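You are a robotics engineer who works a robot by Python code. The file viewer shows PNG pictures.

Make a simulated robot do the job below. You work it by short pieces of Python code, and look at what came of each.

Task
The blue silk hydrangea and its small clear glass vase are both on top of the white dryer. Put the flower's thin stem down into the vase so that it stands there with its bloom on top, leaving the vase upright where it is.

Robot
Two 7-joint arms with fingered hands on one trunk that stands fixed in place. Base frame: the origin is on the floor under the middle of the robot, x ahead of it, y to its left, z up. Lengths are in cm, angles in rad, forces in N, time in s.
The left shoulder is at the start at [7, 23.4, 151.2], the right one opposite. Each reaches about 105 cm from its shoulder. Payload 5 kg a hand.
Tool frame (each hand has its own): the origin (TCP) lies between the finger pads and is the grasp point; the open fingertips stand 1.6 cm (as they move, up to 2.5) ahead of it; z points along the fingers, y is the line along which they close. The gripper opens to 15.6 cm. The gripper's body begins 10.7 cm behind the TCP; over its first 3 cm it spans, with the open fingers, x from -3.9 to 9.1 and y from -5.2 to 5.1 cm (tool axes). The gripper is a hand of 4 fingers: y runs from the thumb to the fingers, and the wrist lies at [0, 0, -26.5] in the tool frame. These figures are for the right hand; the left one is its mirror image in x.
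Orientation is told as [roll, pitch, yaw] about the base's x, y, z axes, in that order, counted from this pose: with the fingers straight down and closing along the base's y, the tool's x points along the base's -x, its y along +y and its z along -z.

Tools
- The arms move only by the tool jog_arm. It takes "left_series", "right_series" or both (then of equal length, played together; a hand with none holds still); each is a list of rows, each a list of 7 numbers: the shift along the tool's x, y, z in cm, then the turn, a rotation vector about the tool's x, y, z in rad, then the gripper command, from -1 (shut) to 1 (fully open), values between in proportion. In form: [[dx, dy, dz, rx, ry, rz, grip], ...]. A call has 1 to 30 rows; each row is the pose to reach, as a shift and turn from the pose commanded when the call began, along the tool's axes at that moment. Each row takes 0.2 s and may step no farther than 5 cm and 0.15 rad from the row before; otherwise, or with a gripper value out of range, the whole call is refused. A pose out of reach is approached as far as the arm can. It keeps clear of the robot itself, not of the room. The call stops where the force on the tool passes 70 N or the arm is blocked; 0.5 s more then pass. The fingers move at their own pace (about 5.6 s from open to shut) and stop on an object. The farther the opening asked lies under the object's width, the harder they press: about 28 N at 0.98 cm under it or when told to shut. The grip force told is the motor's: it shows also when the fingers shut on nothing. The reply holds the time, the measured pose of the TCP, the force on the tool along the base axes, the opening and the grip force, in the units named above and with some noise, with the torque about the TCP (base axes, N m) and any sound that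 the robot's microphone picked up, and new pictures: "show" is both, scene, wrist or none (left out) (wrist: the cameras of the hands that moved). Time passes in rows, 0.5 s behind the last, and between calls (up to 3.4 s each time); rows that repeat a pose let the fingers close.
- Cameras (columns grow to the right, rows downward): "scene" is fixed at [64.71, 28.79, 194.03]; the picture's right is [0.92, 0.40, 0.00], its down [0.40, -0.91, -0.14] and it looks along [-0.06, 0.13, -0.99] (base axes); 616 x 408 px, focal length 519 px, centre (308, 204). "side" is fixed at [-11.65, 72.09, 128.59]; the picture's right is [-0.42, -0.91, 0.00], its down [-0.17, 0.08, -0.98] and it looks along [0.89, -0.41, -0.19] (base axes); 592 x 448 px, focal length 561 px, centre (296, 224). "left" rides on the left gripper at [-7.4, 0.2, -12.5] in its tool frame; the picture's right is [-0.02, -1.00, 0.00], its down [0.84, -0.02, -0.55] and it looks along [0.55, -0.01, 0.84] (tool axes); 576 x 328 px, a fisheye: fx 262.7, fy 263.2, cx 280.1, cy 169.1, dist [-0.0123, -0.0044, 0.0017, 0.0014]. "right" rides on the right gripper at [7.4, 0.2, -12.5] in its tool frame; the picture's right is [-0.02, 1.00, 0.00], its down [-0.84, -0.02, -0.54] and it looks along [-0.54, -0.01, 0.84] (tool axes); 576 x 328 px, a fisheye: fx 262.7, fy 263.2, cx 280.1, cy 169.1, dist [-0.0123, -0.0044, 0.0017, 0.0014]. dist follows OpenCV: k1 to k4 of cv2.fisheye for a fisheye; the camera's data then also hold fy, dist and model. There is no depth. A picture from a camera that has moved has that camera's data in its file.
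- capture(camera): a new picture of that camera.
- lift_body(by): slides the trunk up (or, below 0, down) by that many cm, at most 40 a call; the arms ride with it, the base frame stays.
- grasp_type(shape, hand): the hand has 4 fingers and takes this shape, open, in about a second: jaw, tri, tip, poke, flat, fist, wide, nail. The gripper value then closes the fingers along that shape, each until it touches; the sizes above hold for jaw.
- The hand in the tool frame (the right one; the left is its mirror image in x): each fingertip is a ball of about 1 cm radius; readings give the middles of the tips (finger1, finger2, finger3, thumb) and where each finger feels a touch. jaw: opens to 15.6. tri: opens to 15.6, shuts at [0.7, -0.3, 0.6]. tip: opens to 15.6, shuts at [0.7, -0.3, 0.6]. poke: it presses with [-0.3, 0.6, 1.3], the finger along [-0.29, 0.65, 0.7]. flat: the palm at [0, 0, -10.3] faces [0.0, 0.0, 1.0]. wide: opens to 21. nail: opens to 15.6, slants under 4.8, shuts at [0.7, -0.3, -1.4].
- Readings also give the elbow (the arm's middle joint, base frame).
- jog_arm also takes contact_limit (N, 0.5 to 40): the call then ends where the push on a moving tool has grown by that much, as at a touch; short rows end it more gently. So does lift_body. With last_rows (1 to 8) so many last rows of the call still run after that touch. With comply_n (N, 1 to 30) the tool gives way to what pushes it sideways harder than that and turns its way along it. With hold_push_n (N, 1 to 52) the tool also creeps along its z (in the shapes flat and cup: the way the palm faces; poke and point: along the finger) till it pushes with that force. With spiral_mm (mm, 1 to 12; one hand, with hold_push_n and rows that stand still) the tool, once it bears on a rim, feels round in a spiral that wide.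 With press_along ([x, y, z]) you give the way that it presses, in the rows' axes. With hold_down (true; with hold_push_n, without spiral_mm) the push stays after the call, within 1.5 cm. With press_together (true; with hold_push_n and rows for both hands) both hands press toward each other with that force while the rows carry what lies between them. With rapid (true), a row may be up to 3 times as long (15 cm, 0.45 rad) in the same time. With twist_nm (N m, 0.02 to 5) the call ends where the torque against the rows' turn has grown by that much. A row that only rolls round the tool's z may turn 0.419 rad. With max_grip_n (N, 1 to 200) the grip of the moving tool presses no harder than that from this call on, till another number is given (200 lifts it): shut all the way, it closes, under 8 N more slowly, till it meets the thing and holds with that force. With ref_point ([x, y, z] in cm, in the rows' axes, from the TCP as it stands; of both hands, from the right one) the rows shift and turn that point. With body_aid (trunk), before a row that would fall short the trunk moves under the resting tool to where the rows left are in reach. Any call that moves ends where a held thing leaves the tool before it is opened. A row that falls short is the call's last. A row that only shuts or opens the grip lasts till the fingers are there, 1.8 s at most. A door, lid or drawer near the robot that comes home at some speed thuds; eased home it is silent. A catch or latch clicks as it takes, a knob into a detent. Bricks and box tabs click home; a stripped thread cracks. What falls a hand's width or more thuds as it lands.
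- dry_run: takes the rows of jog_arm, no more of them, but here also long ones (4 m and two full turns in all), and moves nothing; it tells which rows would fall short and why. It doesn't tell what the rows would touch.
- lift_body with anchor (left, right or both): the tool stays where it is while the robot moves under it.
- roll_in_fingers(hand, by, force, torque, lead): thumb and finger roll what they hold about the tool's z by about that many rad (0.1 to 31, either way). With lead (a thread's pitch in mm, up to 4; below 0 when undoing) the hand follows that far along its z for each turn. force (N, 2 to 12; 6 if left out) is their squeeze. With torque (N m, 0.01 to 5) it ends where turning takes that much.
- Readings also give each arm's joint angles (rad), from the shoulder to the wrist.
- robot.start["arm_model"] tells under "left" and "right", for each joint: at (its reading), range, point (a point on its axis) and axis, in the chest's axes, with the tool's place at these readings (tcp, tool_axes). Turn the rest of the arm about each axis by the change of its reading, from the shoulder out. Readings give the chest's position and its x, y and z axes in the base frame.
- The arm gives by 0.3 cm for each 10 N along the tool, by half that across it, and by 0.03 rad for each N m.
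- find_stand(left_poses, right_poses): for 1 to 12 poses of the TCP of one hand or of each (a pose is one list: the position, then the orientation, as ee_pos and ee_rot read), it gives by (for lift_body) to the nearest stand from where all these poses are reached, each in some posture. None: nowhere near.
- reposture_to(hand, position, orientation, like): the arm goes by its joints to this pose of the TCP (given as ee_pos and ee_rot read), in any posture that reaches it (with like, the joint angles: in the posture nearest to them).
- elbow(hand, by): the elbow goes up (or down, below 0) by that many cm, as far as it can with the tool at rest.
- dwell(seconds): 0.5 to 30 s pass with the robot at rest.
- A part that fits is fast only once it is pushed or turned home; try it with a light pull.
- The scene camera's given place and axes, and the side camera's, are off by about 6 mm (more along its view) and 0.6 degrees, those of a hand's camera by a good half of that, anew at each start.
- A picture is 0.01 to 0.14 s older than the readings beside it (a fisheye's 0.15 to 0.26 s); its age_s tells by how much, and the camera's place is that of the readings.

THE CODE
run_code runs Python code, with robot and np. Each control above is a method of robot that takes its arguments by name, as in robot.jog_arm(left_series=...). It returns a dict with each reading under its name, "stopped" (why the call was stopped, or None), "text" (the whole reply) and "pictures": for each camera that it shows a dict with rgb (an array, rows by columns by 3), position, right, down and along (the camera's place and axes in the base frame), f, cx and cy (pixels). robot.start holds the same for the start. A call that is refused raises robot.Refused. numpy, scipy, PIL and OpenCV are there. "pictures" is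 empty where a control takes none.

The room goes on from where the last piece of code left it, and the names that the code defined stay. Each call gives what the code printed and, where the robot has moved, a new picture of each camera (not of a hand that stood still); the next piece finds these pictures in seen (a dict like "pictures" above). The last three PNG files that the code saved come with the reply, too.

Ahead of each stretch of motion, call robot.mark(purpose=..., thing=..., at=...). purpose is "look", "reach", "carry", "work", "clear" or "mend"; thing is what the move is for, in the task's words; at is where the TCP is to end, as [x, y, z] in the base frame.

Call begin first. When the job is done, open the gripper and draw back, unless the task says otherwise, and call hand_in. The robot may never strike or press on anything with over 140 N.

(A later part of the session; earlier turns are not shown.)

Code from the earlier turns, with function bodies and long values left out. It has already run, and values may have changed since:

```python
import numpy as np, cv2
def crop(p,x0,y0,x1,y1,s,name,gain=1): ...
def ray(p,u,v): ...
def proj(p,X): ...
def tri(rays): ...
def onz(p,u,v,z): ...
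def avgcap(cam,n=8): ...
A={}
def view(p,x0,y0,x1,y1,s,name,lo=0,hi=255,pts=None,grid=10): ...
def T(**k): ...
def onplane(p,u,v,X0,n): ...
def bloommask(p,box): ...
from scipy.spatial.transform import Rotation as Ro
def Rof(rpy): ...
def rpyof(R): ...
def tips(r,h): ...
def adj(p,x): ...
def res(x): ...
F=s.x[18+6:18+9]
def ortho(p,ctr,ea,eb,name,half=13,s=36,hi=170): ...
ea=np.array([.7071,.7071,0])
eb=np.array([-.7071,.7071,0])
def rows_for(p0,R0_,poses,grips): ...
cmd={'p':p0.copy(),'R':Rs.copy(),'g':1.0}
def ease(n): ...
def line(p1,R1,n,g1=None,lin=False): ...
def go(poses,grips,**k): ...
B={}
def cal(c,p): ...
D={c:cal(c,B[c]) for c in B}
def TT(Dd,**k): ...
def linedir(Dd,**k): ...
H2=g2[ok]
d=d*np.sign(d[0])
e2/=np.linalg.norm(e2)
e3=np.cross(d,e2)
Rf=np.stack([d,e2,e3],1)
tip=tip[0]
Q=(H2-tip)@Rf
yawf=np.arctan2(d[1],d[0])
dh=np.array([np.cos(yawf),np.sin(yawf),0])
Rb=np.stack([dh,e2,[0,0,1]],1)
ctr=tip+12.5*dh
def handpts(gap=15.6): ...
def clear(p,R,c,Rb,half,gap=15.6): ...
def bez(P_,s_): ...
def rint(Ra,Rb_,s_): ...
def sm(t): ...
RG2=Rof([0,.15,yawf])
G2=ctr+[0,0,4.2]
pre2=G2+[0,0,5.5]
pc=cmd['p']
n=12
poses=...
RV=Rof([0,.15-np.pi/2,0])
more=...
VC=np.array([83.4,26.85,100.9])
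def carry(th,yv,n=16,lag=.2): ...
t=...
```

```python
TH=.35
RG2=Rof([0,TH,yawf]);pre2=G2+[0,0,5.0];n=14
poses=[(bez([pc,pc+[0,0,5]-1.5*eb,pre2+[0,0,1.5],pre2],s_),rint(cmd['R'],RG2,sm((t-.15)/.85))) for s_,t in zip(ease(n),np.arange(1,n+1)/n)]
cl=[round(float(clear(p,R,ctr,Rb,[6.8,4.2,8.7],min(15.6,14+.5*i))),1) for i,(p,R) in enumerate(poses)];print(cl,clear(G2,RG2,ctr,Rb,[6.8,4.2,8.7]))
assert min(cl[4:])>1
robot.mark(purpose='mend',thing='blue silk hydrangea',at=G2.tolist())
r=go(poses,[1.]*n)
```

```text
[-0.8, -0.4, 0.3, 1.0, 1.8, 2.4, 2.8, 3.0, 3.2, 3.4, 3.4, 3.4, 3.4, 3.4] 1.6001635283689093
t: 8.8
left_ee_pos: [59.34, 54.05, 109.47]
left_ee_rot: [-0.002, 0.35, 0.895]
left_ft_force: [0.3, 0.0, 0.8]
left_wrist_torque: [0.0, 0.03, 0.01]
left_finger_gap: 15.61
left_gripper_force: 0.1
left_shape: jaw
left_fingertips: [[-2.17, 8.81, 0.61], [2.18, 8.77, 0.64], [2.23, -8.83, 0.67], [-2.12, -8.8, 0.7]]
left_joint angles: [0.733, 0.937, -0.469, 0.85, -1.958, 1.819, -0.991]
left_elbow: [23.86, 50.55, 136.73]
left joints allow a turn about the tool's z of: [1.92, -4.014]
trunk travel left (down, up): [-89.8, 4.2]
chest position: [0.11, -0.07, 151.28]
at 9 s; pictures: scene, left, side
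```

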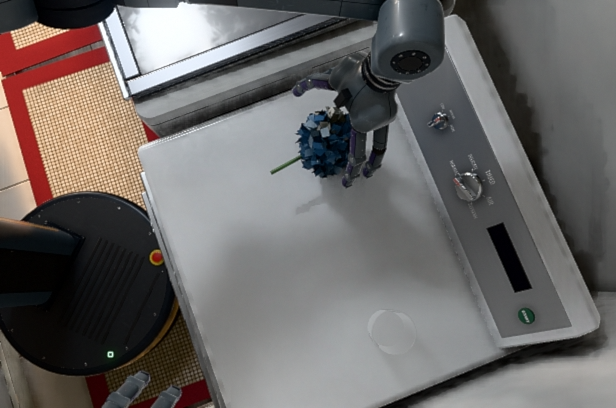

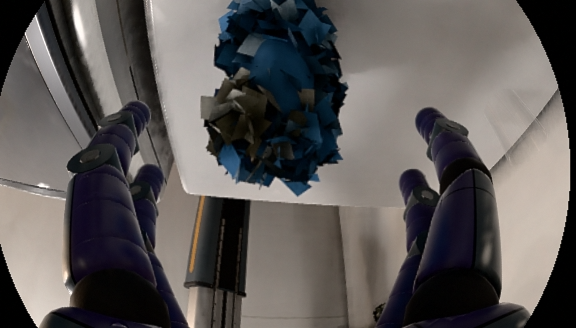

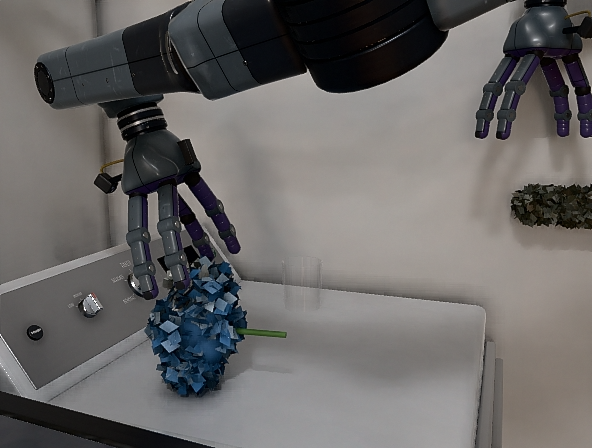

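```python
G2=G2+.1*e2+.1*dh
robot.mark(purpose='reach',thing='blue silk hydrangea',at=G2.tolist())
r=go(*line(G2,RG2,8,lin=True),contact_limit=2.5,show='both')
if not r['stopped'] and 'left_touch' not in r:
    dif=np.abs(r['pictures']['scene']['rgb'].astype(float)-B['scene']['frgb'])[150:180,265:300].mean();print('stem patch change',dif)
    pch=r['pictures']['scene']['rgb'][163:167,283:288].astype(int);print((pch[...,1]-pch[...,2]).max())
    if (pch[...,1]-pch[...,2]).max()>15:
        r=go([(G2,RG2)]*3,[-1.]*3,max_grip_n=8)
```

```text
t: 11.2
left_ee_pos: [59.35, 54.05, 104.49]
left_ee_rot: [-0.002, 0.35, 0.895]
left_ft_force: [0.3, 0.2, 0.6]
left_wrist_torque: [-0.01, 0.01, 0.0]
left_finger_gap: 15.61
left_gripper_force: 0.1
left_shape: jaw
left_fingertips: [[-2.17, 8.81, 0.61], [2.18, 8.77, 0.64], [2.23, -8.83, 0.67], [-2.12, -8.8, 0.7]]
left_joint angles: [0.724, 0.89, -0.497, 0.756, -1.977, 1.738, -1.042]
left_elbow: [24.2, 49.72, 135.53]
left joints allow a turn about the tool's z of: [1.92, -4.014]
trunk travel left (down, up): [-89.8, 4.2]
chest position: [0.11, -0.07, 151.28]
stem patch change 8.491111111111111
31
t: 15.5
left_ee_pos: [59.34, 54.07, 104.5]
left_ee_rot: [-0.002, 0.35, 0.895]
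left_ft_force: [0.7, 0.3, 0.5]
left_mean force: [-0.01, 0.12, 0.03]
left_wrist_torque: [0.0, 0.01, 0.01]
left_finger_gap: 6.57
left_gripper_force: 7.9
left_shape: jaw
left_fingertips: [[-2.25, 3.93, 0.65], [2.2, 3.97, 0.48], [2.25, -4.31, 0.58], [-2.24, -4.31, 0.62]]
left_touch: [[-2.18, 3.19, 0.51], [2.21, 3.18, 0.63], [2.21, -3.51, 0.53], [-2.2, -3.46, 0.6]]
left_joint angles: [0.723, 0.892, -0.497, 0.757, -1.977, 1.737, -1.042]
left_elbow: [24.2, 49.72, 135.53]
left joints allow a turn about the tool's z of: [1.92, -4.014]
trunk travel left (down, up): [-89.8, 4.2]
chest position: [0.11, -0.07, 151.28]
at 16 s; pictures: scene, left, side
```

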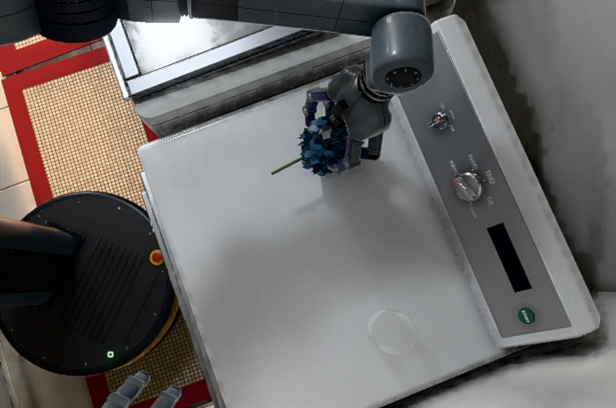

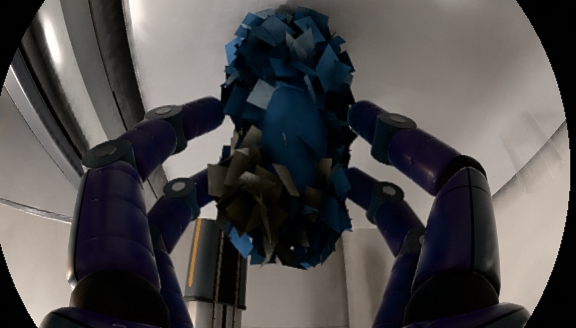

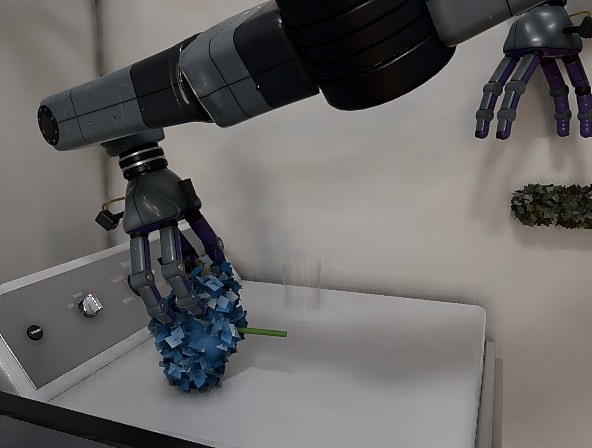

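```python
def stemline(p,guess_tip,guess_dir,L=6.5):
    a,b=proj(p,[guess_tip,guess_tip+L*guess_dir]);im=p.get('frgb',p['rgb']).astype(float)
    w=np.clip(im[...,1]-(im[...,0]+im[...,2])/2,0,None);w[(im[...,1]-im[...,2])<8]=0;w[w<6]=0
    m=np.zeros(w.shape,np.uint8);cv2.line(m,tuple(map(int,a)),tuple(map(int,b)),1,26);w*=m
    v,u=np.nonzero(w)
    if len(u)<15:return None
    ww=w[v,u];X=np.c_[u,v];mu=ww@X/ww.sum();e=np.linalg.eigh(((X-mu).T*ww)@(X-mu))[1][:,1]
    if e@(b-a)<0:e=-e
    t=(X-mu)@e;k=ww>.4*ww.max();t0,t1=t[k].min(),t[k].max()
    k=(t>t0+2)&(t<t1-4);mu2=ww[k]@X[k]/ww[k].sum();e_=np.linalg.eigh(((X[k]-mu2).T*ww[k])@(X[k]-mu2))[1][:,1];e_*=np.sign(e_@e)
    t=(X-mu2)@e_;k=ww>.4*ww.max()
    return mu2+e_*t[k].min(),mu2+e_*t[k].max()
def stem(gt,gd,cs=('side','scene','right')):
    E={c:cal(c,avgcap(c,4)[0]) for c in cs};Ls={c:stemline(E[c],gt,gd) for c in cs};Ls={c:v for c,v in Ls.items() if v is not None}
    print({c:np.round(v,1).tolist() for c,v in Ls.items()})
    if len(Ls)<2:return None,None,E
    X,e=TT(E,**{c:v[0] for c,v in Ls.items()});dd,s_=linedir(E,**Ls);dd*=np.sign(dd@gd);print('tip',X,e,'dir',dd.round(3),s_.round(3));return X,dd,E
tip3,d3,E=stem(tip,dh)
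pm=np.array(r['left_ee_pos']);Rm=Rof(r['left_ee_rot'])
tipT=Rm.T@(tip3-pm);print('tip in tool',tipT,'dir',Rm.T@d3,'expected',RG2.T@dh)
dT=RG2.T@dh;upT=RG2.T@[0,0,1.];cT=tipT+12.5*dT
YV=-.15;RV=Rof([0,TH-np.pi/2,YV]);print(RV@dT)
n=30;c0=cmd['p']+cmd['R']@cT;poses=[]
for t in np.arange(1,n+1)/n:
    R=Rof([0,TH-np.pi/2*sm((t-.2)/.76),yawf+(YV-yawf)*sm((t-.12)/.62)])
    c=bez([c0,c0+[0,0,20],VC+[-8,10,18],VC+[0,0,15.5]],sm(t));poses.append((c-R@cT,R))
fp=np.array([tipT+k*dT for k in(0,3,6)]+[cT+i*6.5*dT+j*np.array([0,5,0])+k*9.7*upT for i in(-1,0,1) for j in(-1,0,1) for k in(-1,0,1)])
pp,Rp=cmd['p'],cmd['R']
for p,R in poses:
    W=p+fp@R.T;dv=np.hypot(np.maximum(np.linalg.norm(W[:,:2]-VC[:2],axis=1)-4,0),np.maximum(W[:,2]-101,0)).min()
    print(p.round(1),'step %.1f %.2f low %.1f vase %.1f amax %.1f bmin %.1f'%(np.linalg.norm(p-pp),Ro.from_matrix(Rp.T@R).magnitude(),W[:,2].min(),dv,((W-F)@ea).max(),((W-F)@eb).min()));pp,Rp=p,R
print(robot.dry_run(left_series=rows_for(cmd['p'],cmd['R'],poses,[-1]*n))['text'])
ex=poses[1::2]+[(pp-[0,0,11],RV),(pp-[0,0,7]-12*RV[:,2],RV)]
print(robot.dry_run(left_series=rows_for(cmd['p'],cmd['R'],ex,[-1]*len(ex)))['text'])
```

```text
{'side': [[285.2, 333.8], [236.9, 329.2]], 'scene': [[271.0, 172.9], [300.0, 158.0]], 'right': [[503.1, 81.5], [513.2, 103.4]]}
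tip [ 52.09  44.28 100.44] [0.03, 0.1, 0.1] dir [0.623 0.783 0.001] [1.398 1.022 0.002]
tip in tool [10.0430616  -0.45133638  7.98895545] dir [-0.9388514   0.00300641 -0.34430946] expected [-9.39372713e-01 -8.47147406e-17 -3.42897807e-01]
[ 1.18648646e-16 -9.05985041e-17  1.00000000e+00]
[ 59.6  54.2 104.7] step 0.2 0.00 low 90.9 vase 26.2 amax -0.1 bmin -9.0
[ 59.6  54.2 105.3] step 0.6 0.00 low 91.5 vase 26.2 amax -0.1 bmin -9.0
[ 59.6  54.2 106.1] step 0.9 0.00 low 92.4 vase 26.2 amax -0.1 bmin -9.0
[ 59.7  54.1 107.3] step 1.1 0.00 low 93.5 vase 26.1 amax -0.1 bmin -9.1
[ 59.8  54.  108.6] step 1.3 0.02 low 94.8 vase 26.0 amax -0.2 bmin -9.2
[ 60.1  53.7 110.1] step 1.5 0.03 low 96.3 vase 25.8 amax -0.4 bmin -9.4
[ 60.4  53.3 111.6] step 1.6 0.05 low 97.8 vase 25.6 amax -0.5 bmin -9.6
[ 60.8  52.7 113.1] step 1.7 0.06 low 99.2 vase 25.0 amax -0.3 bmin -10.4
[ 61.3  52.  114.6] step 1.7 0.08 low 100.4 vase 24.0 amax 0.4 bmin -11.8
[ 61.9  51.  116. ] step 1.8 0.09 low 101.6 vase 22.8 amax 1.0 bmin -13.6
[ 62.6  49.9 117.2] step 1.8 0.10 low 102.5 vase 21.4 amax 1.7 bmin -15.6
[ 63.4  48.6 118.3] step 1.8 0.11 low 103.4 vase 19.7 amax 2.4 bmin -18.0
[ 64.3  47.2 119.1] step 1.9 0.12 low 104.1 vase 18.0 amax 2.9 bmin -20.6
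[ 65.3  45.8 119.8] step 1.9 0.12 low 104.7 vase 16.1 amax 3.3 bmin -23.4
[ 66.4  44.2 120.2] step 1.9 0.13 low 105.2 vase 14.2 amax 3.5 bmin -26.4
[ 67.5  42.7 120.4] step 2.0 0.13 low 105.7 vase 12.6 amax 3.5 bmin -29.3
[ 68.7  41.1 120.4] step 2.0 0.13 low 106.1 vase 10.5 amax 3.4 bmin -32.2
[ 70.   39.6 120.2] step 2.0 0.12 low 106.5 vase 8.3 amax 3.1 bmin -35.0
[ 71.2  38.  119.9] step 2.0 0.12 low 106.9 vase 6.7 amax 2.7 bmin -37.5
[ 72.5  36.5 119.5] step 2.0 0.11 low 107.0 vase 6.3 amax 2.3 bmin -39.8
[ 73.7  35.1 119.1] step 1.9 0.10 low 106.3 vase 6.8 amax 1.8 bmin -41.9
[ 74.8  33.7 118.5] step 1.9 0.09 low 105.7 vase 7.2 amax 1.5 bmin -43.6
[ 75.8  32.4 118. ] step 1.7 0.08 low 105.2 vase 6.1 amax 1.1 bmin -45.1
[ 76.8  31.2 117.5] step 1.6 0.07 low 104.8 vase 4.4 amax 0.8 bmin -46.3
[ 77.6  30.2 117.1] step 1.4 0.06 low 104.5 vase 3.5 amax 0.5 bmin -47.4
[ 78.2  29.4 116.7] step 1.1 0.05 low 104.3 vase 3.3 amax 0.2 bmin -48.2
[ 78.8  28.8 116.4] step 0.9 0.04 low 104.1 vase 3.1 amax -0.0 bmin -48.9
[ 79.1  28.3 116.2] step 0.6 0.02 low 104.0 vase 3.0 amax -0.2 bmin -49.3
[ 79.4  28.  116.1] step 0.4 0.01 low 103.9 vase 2.9 amax -0.2 bmin -49.7
[ 79.5  27.9 116.1] step 0.1 0.00 low 103.9 vase 2.9 amax -0.2 bmin -49.8
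every row is in reach
left fingertips at the last pose, as now bent (base frame): [[81.2, 31.6, 118.0], [79.7, 31.8, 113.9], [78.5, 23.6, 113.9], [79.9, 23.4, 118.0]]
every row is in reach
left fingertips at the last pose, as now bent (base frame): [[70.0, 33.3, 115.1], [68.5, 33.5, 111.0], [67.3, 25.3, 111.0], [68.8, 25.1, 115.1]]
at 16 s; pictures: scene, side
```

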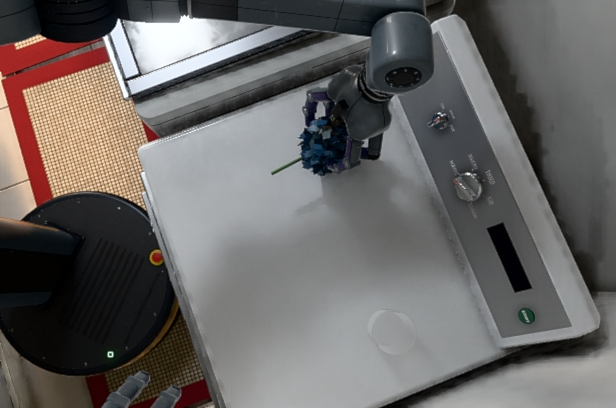

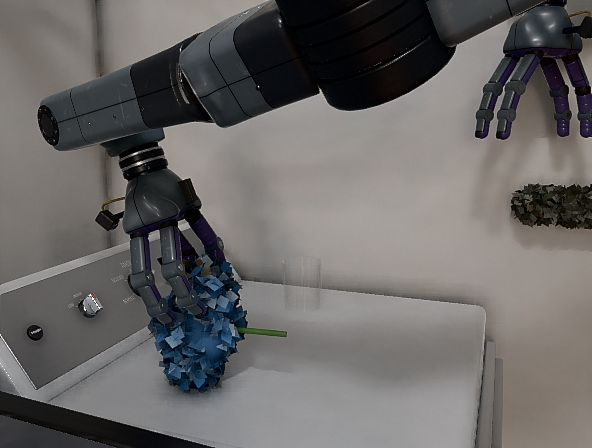

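```python
robot.mark(purpose='carry',thing='blue silk hydrangea',at=(poses[-1][0]-[0,0,10]).tolist())
r=go(poses,[-1.]*n)
pm=np.array(r['left_ee_pos']);Rm=Rof(r['left_ee_rot']);print('expected tip',pm+Rm@tipT,Rm@dT)
tip4,d4,E=stem(pm+Rm@tipT,Rm@dT,('side','right'))
view(E['side'],230,150,380,325,6,'a.png',0,180)
view(E['right'],340,150,480,300,6,'b.png',0,180)
```

```text
t: 21.8
left_ee_pos: [79.26, 27.88, 116.17]
left_ee_rot: [-0.011, -1.219, -0.141]
left_ft_force: [-0.1, -0.8, 0.3]
left_wrist_torque: [-0.01, 0.03, 0.0]
left_finger_gap: 6.24
left_gripper_force: 8.1
left_shape: jaw
left_fingertips: [[-2.19, 3.78, 0.65], [2.16, 3.8, 0.69], [2.14, -4.01, 0.56], [-2.16, -4.04, 0.5]]
left_touch: [[-2.18, 2.98, 0.64], [2.19, 3.0, 0.62], [2.12, -3.19, 0.64], [-2.22, -3.22, 0.45]]
left_joint angles: [0.241, 0.845, -0.367, 1.689, -2.684, 0.429, -1.126]
left_elbow: [15.79, 48.78, 128.59]
left joints allow a turn about the tool's z of: [2.269, -2.793]
trunk travel left (down, up): [-89.8, 4.2]
chest position: [0.12, -0.09, 151.27]
expected tip [ 83.17806855  26.77927157 103.99102895] [0.00232784 0.00347919 0.99999124]
{'side': [[302.3, 249.0], [302.0, 219.0]]}
at 22 s; pictures: scene, left, side, a.png, b.png
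```

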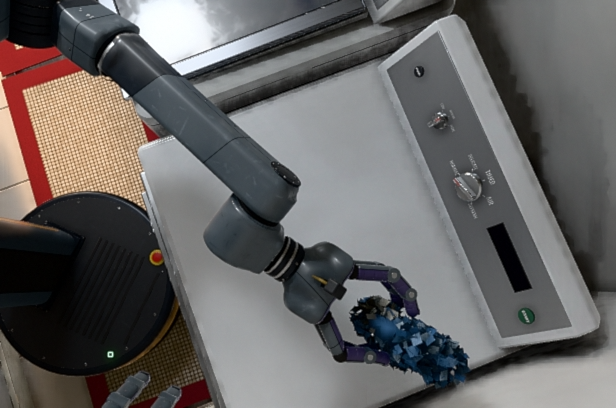

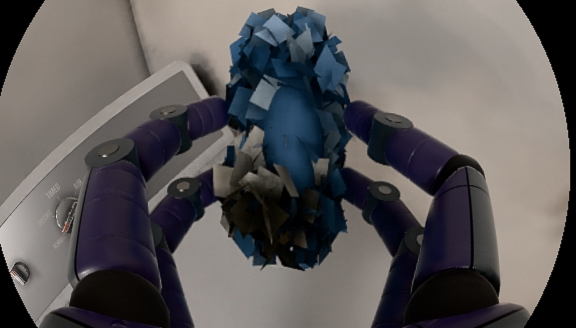

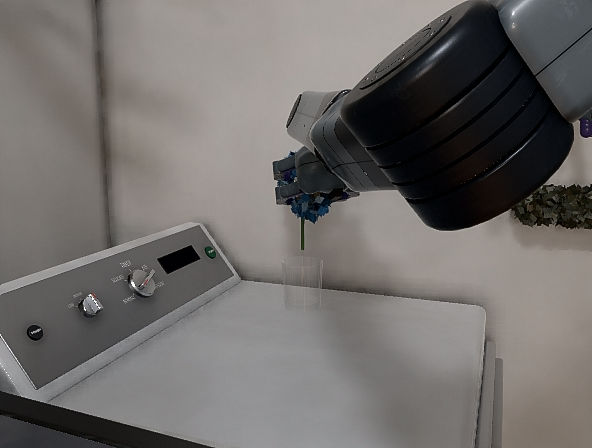

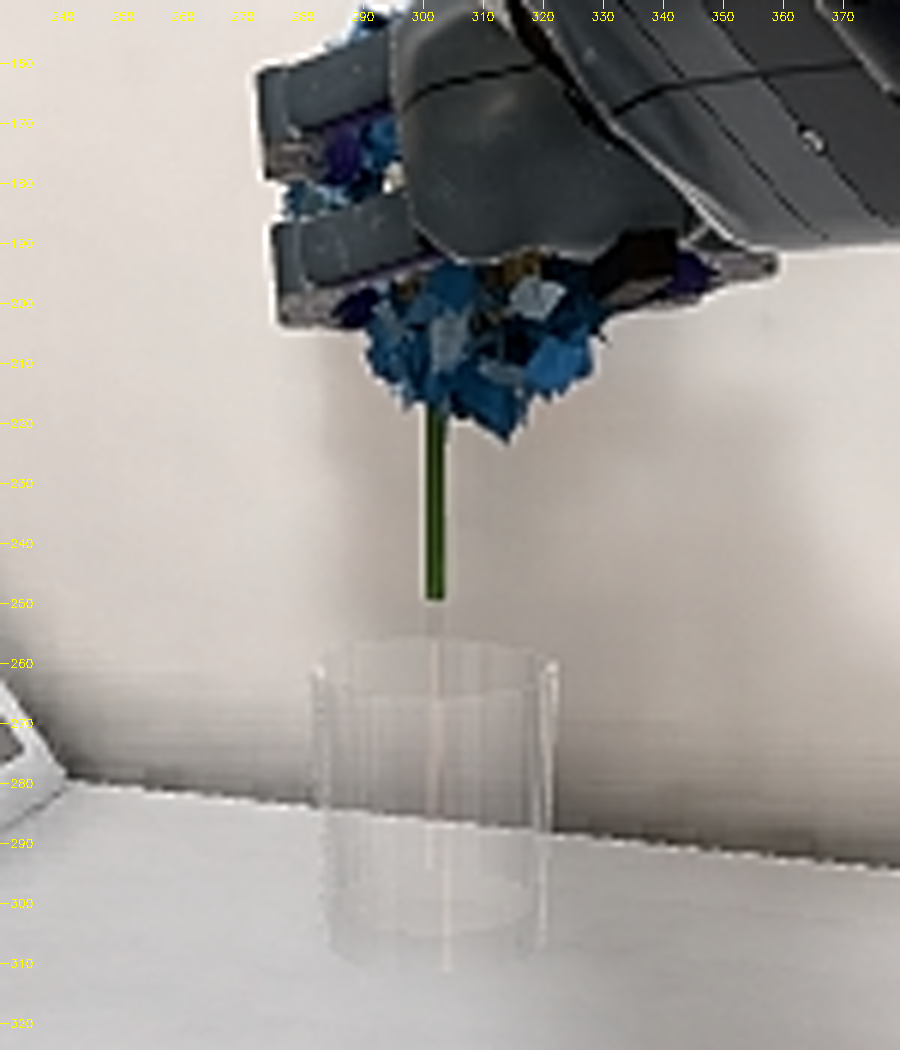

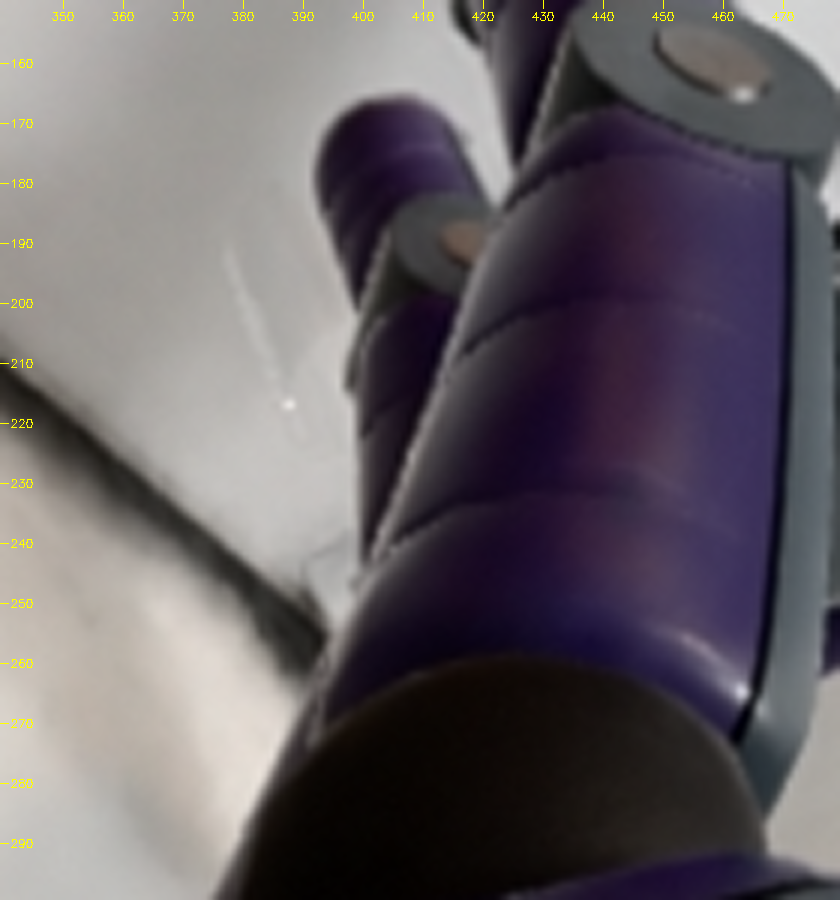

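```python
ph=cmd['p']+[.15,0,0]
zs=list(np.linspace(0,7.6,9)[1:])+list(7.6+.15*np.arange(1,23))
robot.mark(purpose='carry',thing='blue silk hydrangea into the vase',at=(ph-[0,0,9.6]).tolist())
r=go([(ph-[0,0,z],RV) for z in zs],[-1.]*30,contact_limit=2)
E={c:avgcap(c,4)[0] for c in('side','right')}
view(E['side'],230,170,380,325,6,'a.png',0,180)
view(E['right'],340,150,480,300,6,'b.png',0,180)
```

```text
t: 27.7
left_ee_pos: [79.47, 27.89, 107.2]
left_ee_rot: [-0.009, -1.219, -0.143]
left_ft_force: [-0.6, -0.3, 1.5]
left_wrist_torque: [0.05, -0.01, 0.03]
left_finger_gap: 6.21
left_gripper_force: 7.8
left_shape: jaw
left_fingertips: [[-2.19, 3.78, 0.65], [2.16, 3.8, 0.69], [2.14, -4.01, 0.56], [-2.16, -4.04, 0.5]]
left_touch: [[-2.25, 3.01, 0.59], [2.22, 2.98, 0.55], [2.15, -3.25, 0.56], [-2.24, -3.25, 0.48]]
left_joint angles: [0.157, 0.644, -0.295, 1.48, -2.576, 0.26, -1.463]
left_elbow: [14.46, 43.52, 123.44]
left joints allow a turn about the tool's z of: [1.92, -2.618]
trunk travel left (down, up): [-89.9, 4.1]
chest position: [-0.09, 0.0, 151.39]
stopped in row 19 (left hand): the force on the tool changed by as much as was asked; the commanded pose now lies on the row's line, as far along as the tool got
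at 28 s; pictures: scene, left, side, a.png, b.png
```

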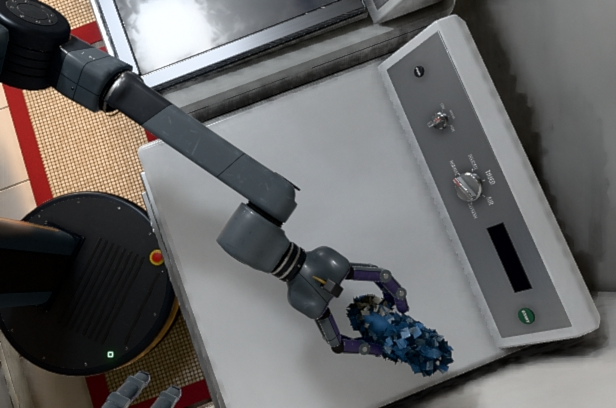

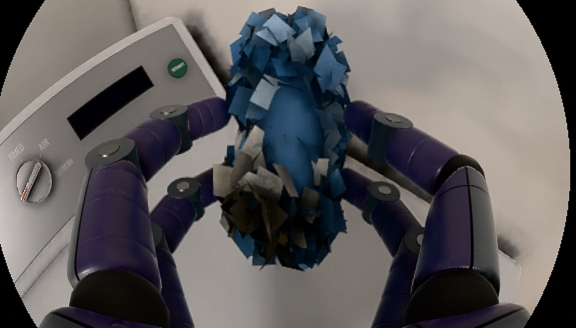

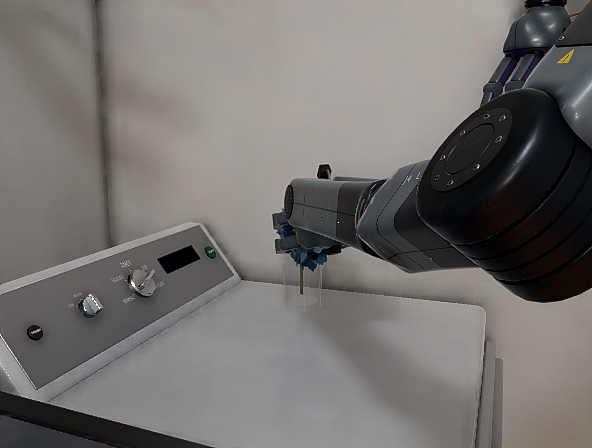

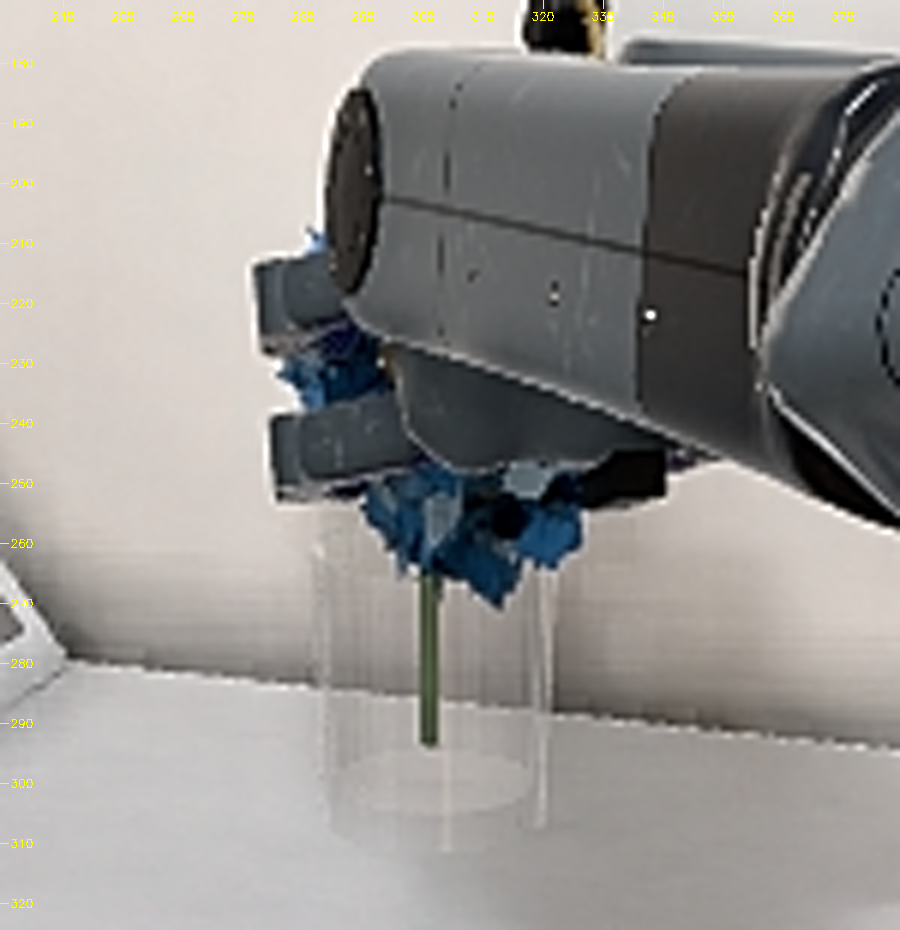

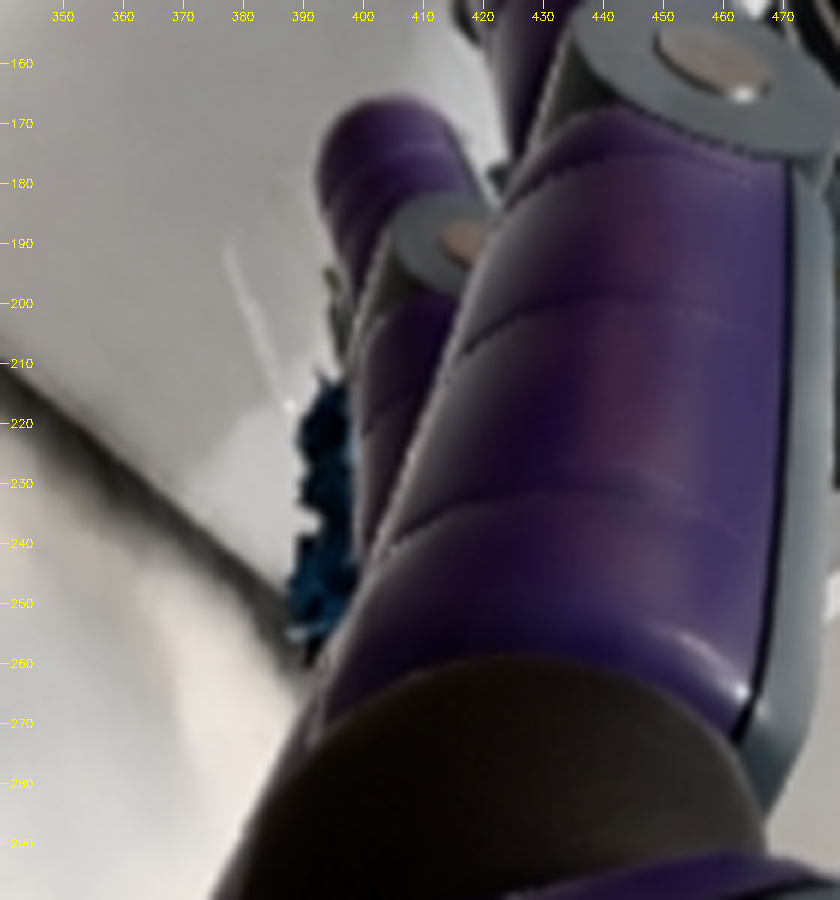

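```python
back=cmd['p']-14*RV[:,2]+[0,0,5]
robot.mark(purpose='clear',thing='blue silk hydrangea',at=back.tolist())
r=go([(cmd['p'],cmd['R'])]*2,[.75,.75])
cb=np.array([83.4,26.85,106.9]);Rb2=Ro.from_euler('z',YV).as_matrix()
ps,gs=line(back,RV,10)
print([round(float(clear(p,R,cb,Rb2,[8.8,3.5,6.2],13.6)),1) for p,R in ps])
print(robot.dry_run(left_series=rows_for(cmd['p'],cmd['R'],ps,gs))['text'])
```

```text
t: 29.6
left_ee_pos: [79.5, 27.9, 107.17]
left_ee_rot: [-0.011, -1.219, -0.141]
left_ft_force: [0.2, 0.3, -0.6]
left_mean force: [0.04, -0.01, 0.19]
left_wrist_torque: [0.03, -0.04, -0.03]
left_finger_gap: 13.47
left_gripper_force: 0.1
left_shape: jaw
left_fingertips: [[-2.14, 7.78, 0.64], [2.17, 7.64, 0.74], [2.27, -7.73, 0.59], [-2.2, -7.86, 0.7]]
left_joint angles: [0.159, 0.646, -0.295, 1.48, -2.576, 0.26, -1.463]
left_elbow: [14.46, 43.52, 123.44]
left joints allow a turn about the tool's z of: [1.92, -2.618]
trunk travel left (down, up): [-89.9, 4.1]
chest position: [-0.07, 0.01, 151.39]
[1.6, 2.1, 2.4, 2.7, 2.8, 4.0, 5.6, 7.1, 8.0, 8.4]
every row is in reach
left fingertips at the last pose, as now bent (base frame): [[68.9, 37.3, 118.9], [67.4, 37.4, 114.7], [65.1, 22.1, 114.7], [66.7, 21.8, 118.8]]
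at 30 s; pictures: scene, left, side
```

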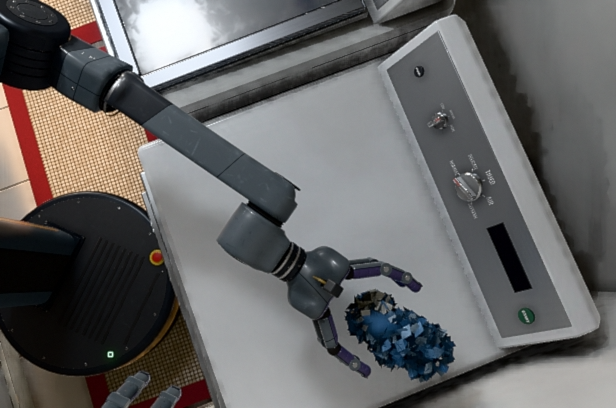

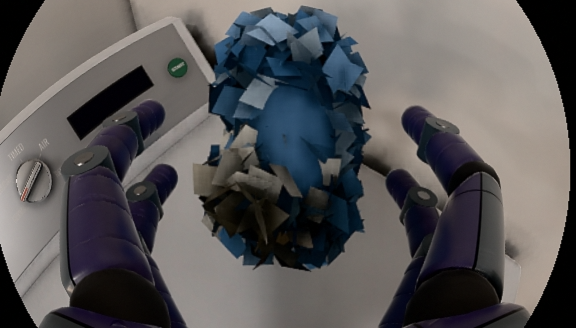

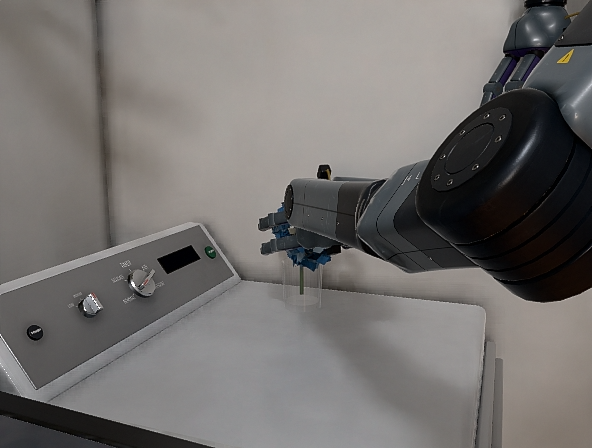

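```python
pc=cmd['p'];back=pc-14*RV[:,2]+[0,1,8]
ps=[(bez([pc,pc-10*RV[:,2],back],s_),RV) for s_ in ease(11)];gs=[1.]*11
cl=[round(float(clear(p,R,cb,Rb2,[8.8,4.8,6.5],13.6)),1) for p,R in [(pc,RV)]+ps];print(cl)
t=robot.dry_run(left_series=rows_for(cmd['p'],cmd['R'],ps,gs))['text'];print(t)
assert t.startswith('every') and min(cl)>=cl[0]
robot.mark(purpose='clear',thing='blue silk hydrangea',at=back.tolist())
r=go(ps,gs)
E={c:avgcap(c,5)[0] for c in('side','scene','left')}
view(E['side'],230,180,380,325,6,'a.png',0,180)
cmpv=np.hstack([A['scene']['frgb'][50:340,400:550],E['scene']['frgb'][50:340,400:550]])
view({'frgb':cmpv,'rgb':None},0,0,300,290,3,'b.png',0,200,grid=0)
view(E['left'],180,120,400,328,4,'c.png',0,170)
```

```text
[0.3, 0.6, 0.9, 1.2, 1.3, 1.4, 2.7, 4.8, 6.3, 7.5, 8.4, 8.7]
every row is in reach
left fingertips at the last pose, as now bent (base frame): [[68.8, 38.3, 121.9], [67.4, 38.4, 117.7], [65.1, 23.1, 117.7], [66.6, 22.8, 121.8]]
t: 32.2
left_ee_pos: [66.28, 30.64, 119.94]
left_ee_rot: [0.0, -1.225, -0.151]
left_ft_force: [-0.6, -1.3, -0.3]
left_wrist_torque: [0.01, -0.01, -0.01]
left_finger_gap: 15.59
left_gripper_force: 0.1
left_shape: jaw
left_fingertips: [[-2.2, 8.77, 0.6], [2.16, 8.77, 0.55], [2.2, -8.85, 0.62], [-2.17, -8.8, 0.65]]
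left_joint angles: [-0.353, 0.794, 0.171, 2.075, -2.527, 0.475, -1.367]
left_elbow: [1.74, 48.52, 127.47]
left joints allow a turn about the tool's z of: [2.269, -2.269]
trunk travel left (down, up): [-89.9, 4.1]
chest position: [-0.07, 0.01, 151.39]
at 32 s; pictures: scene, left, side, a.png, b.png, c.png
```

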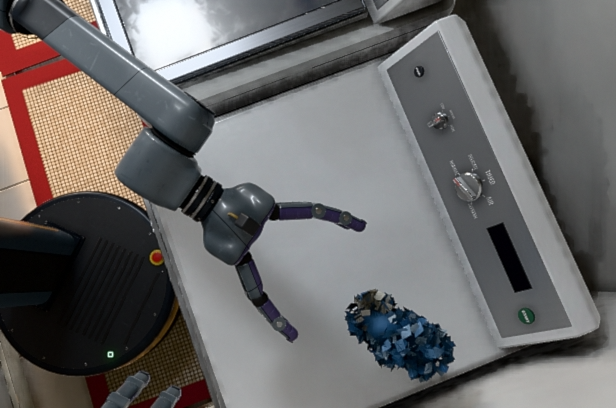

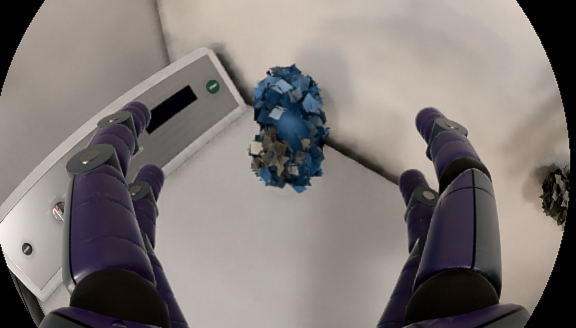

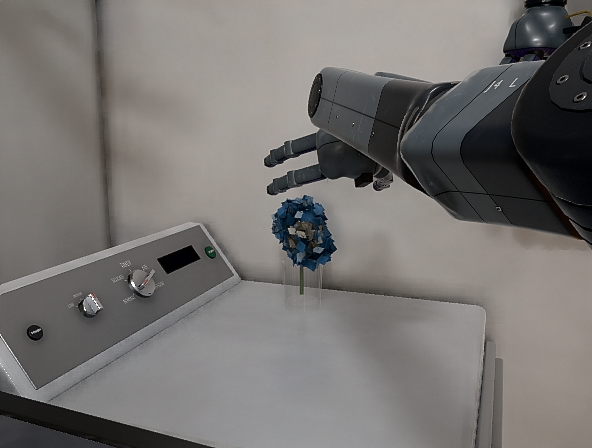

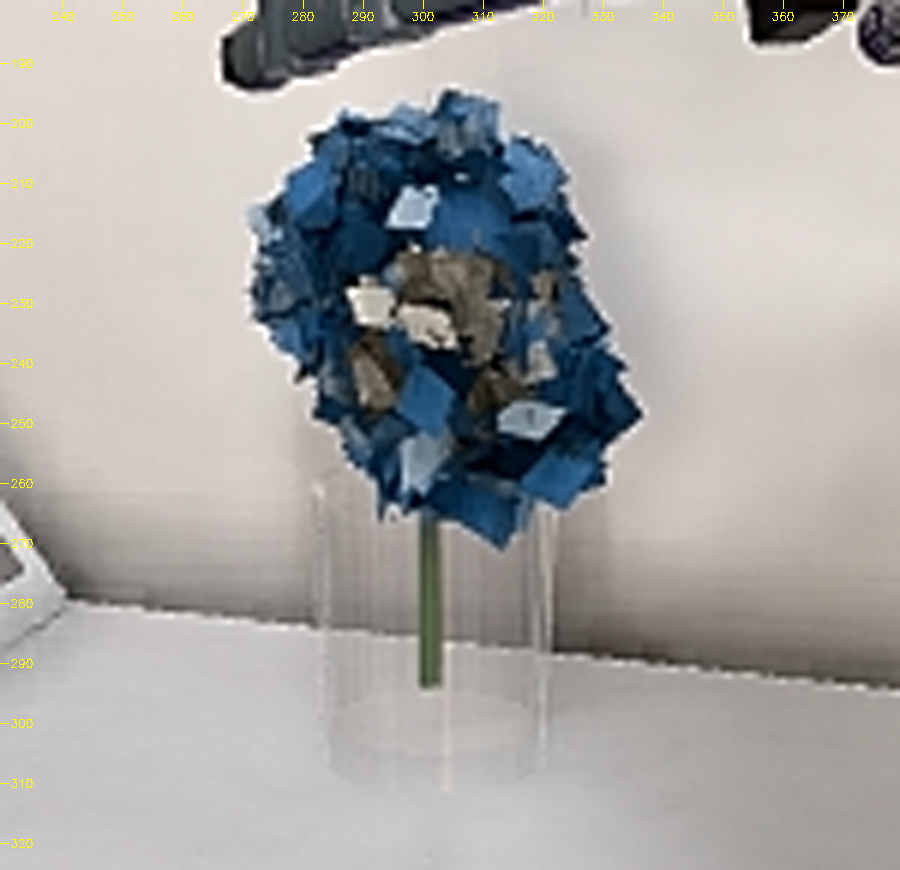

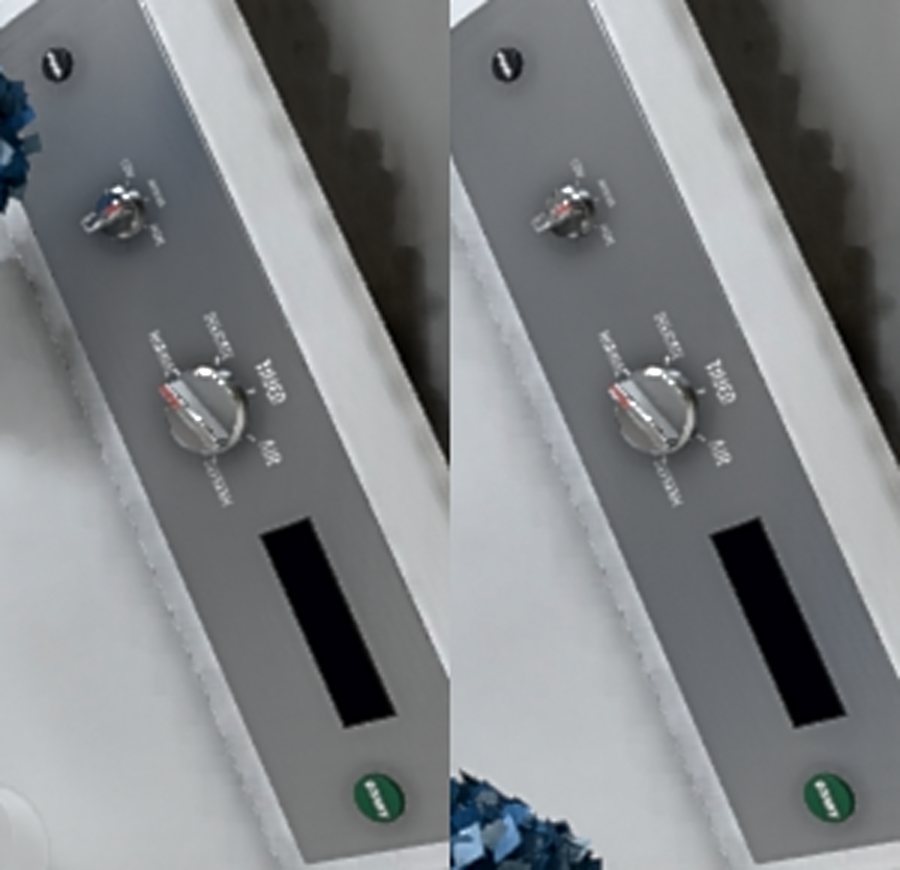

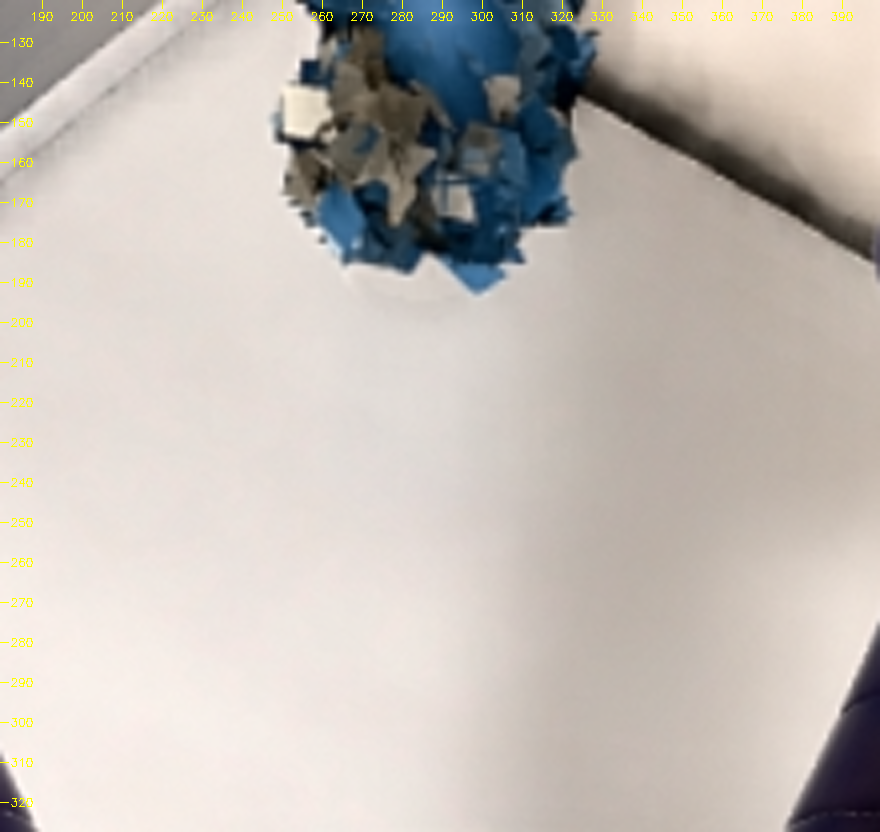

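Request:
hand_in()

```text
Handed in.
```

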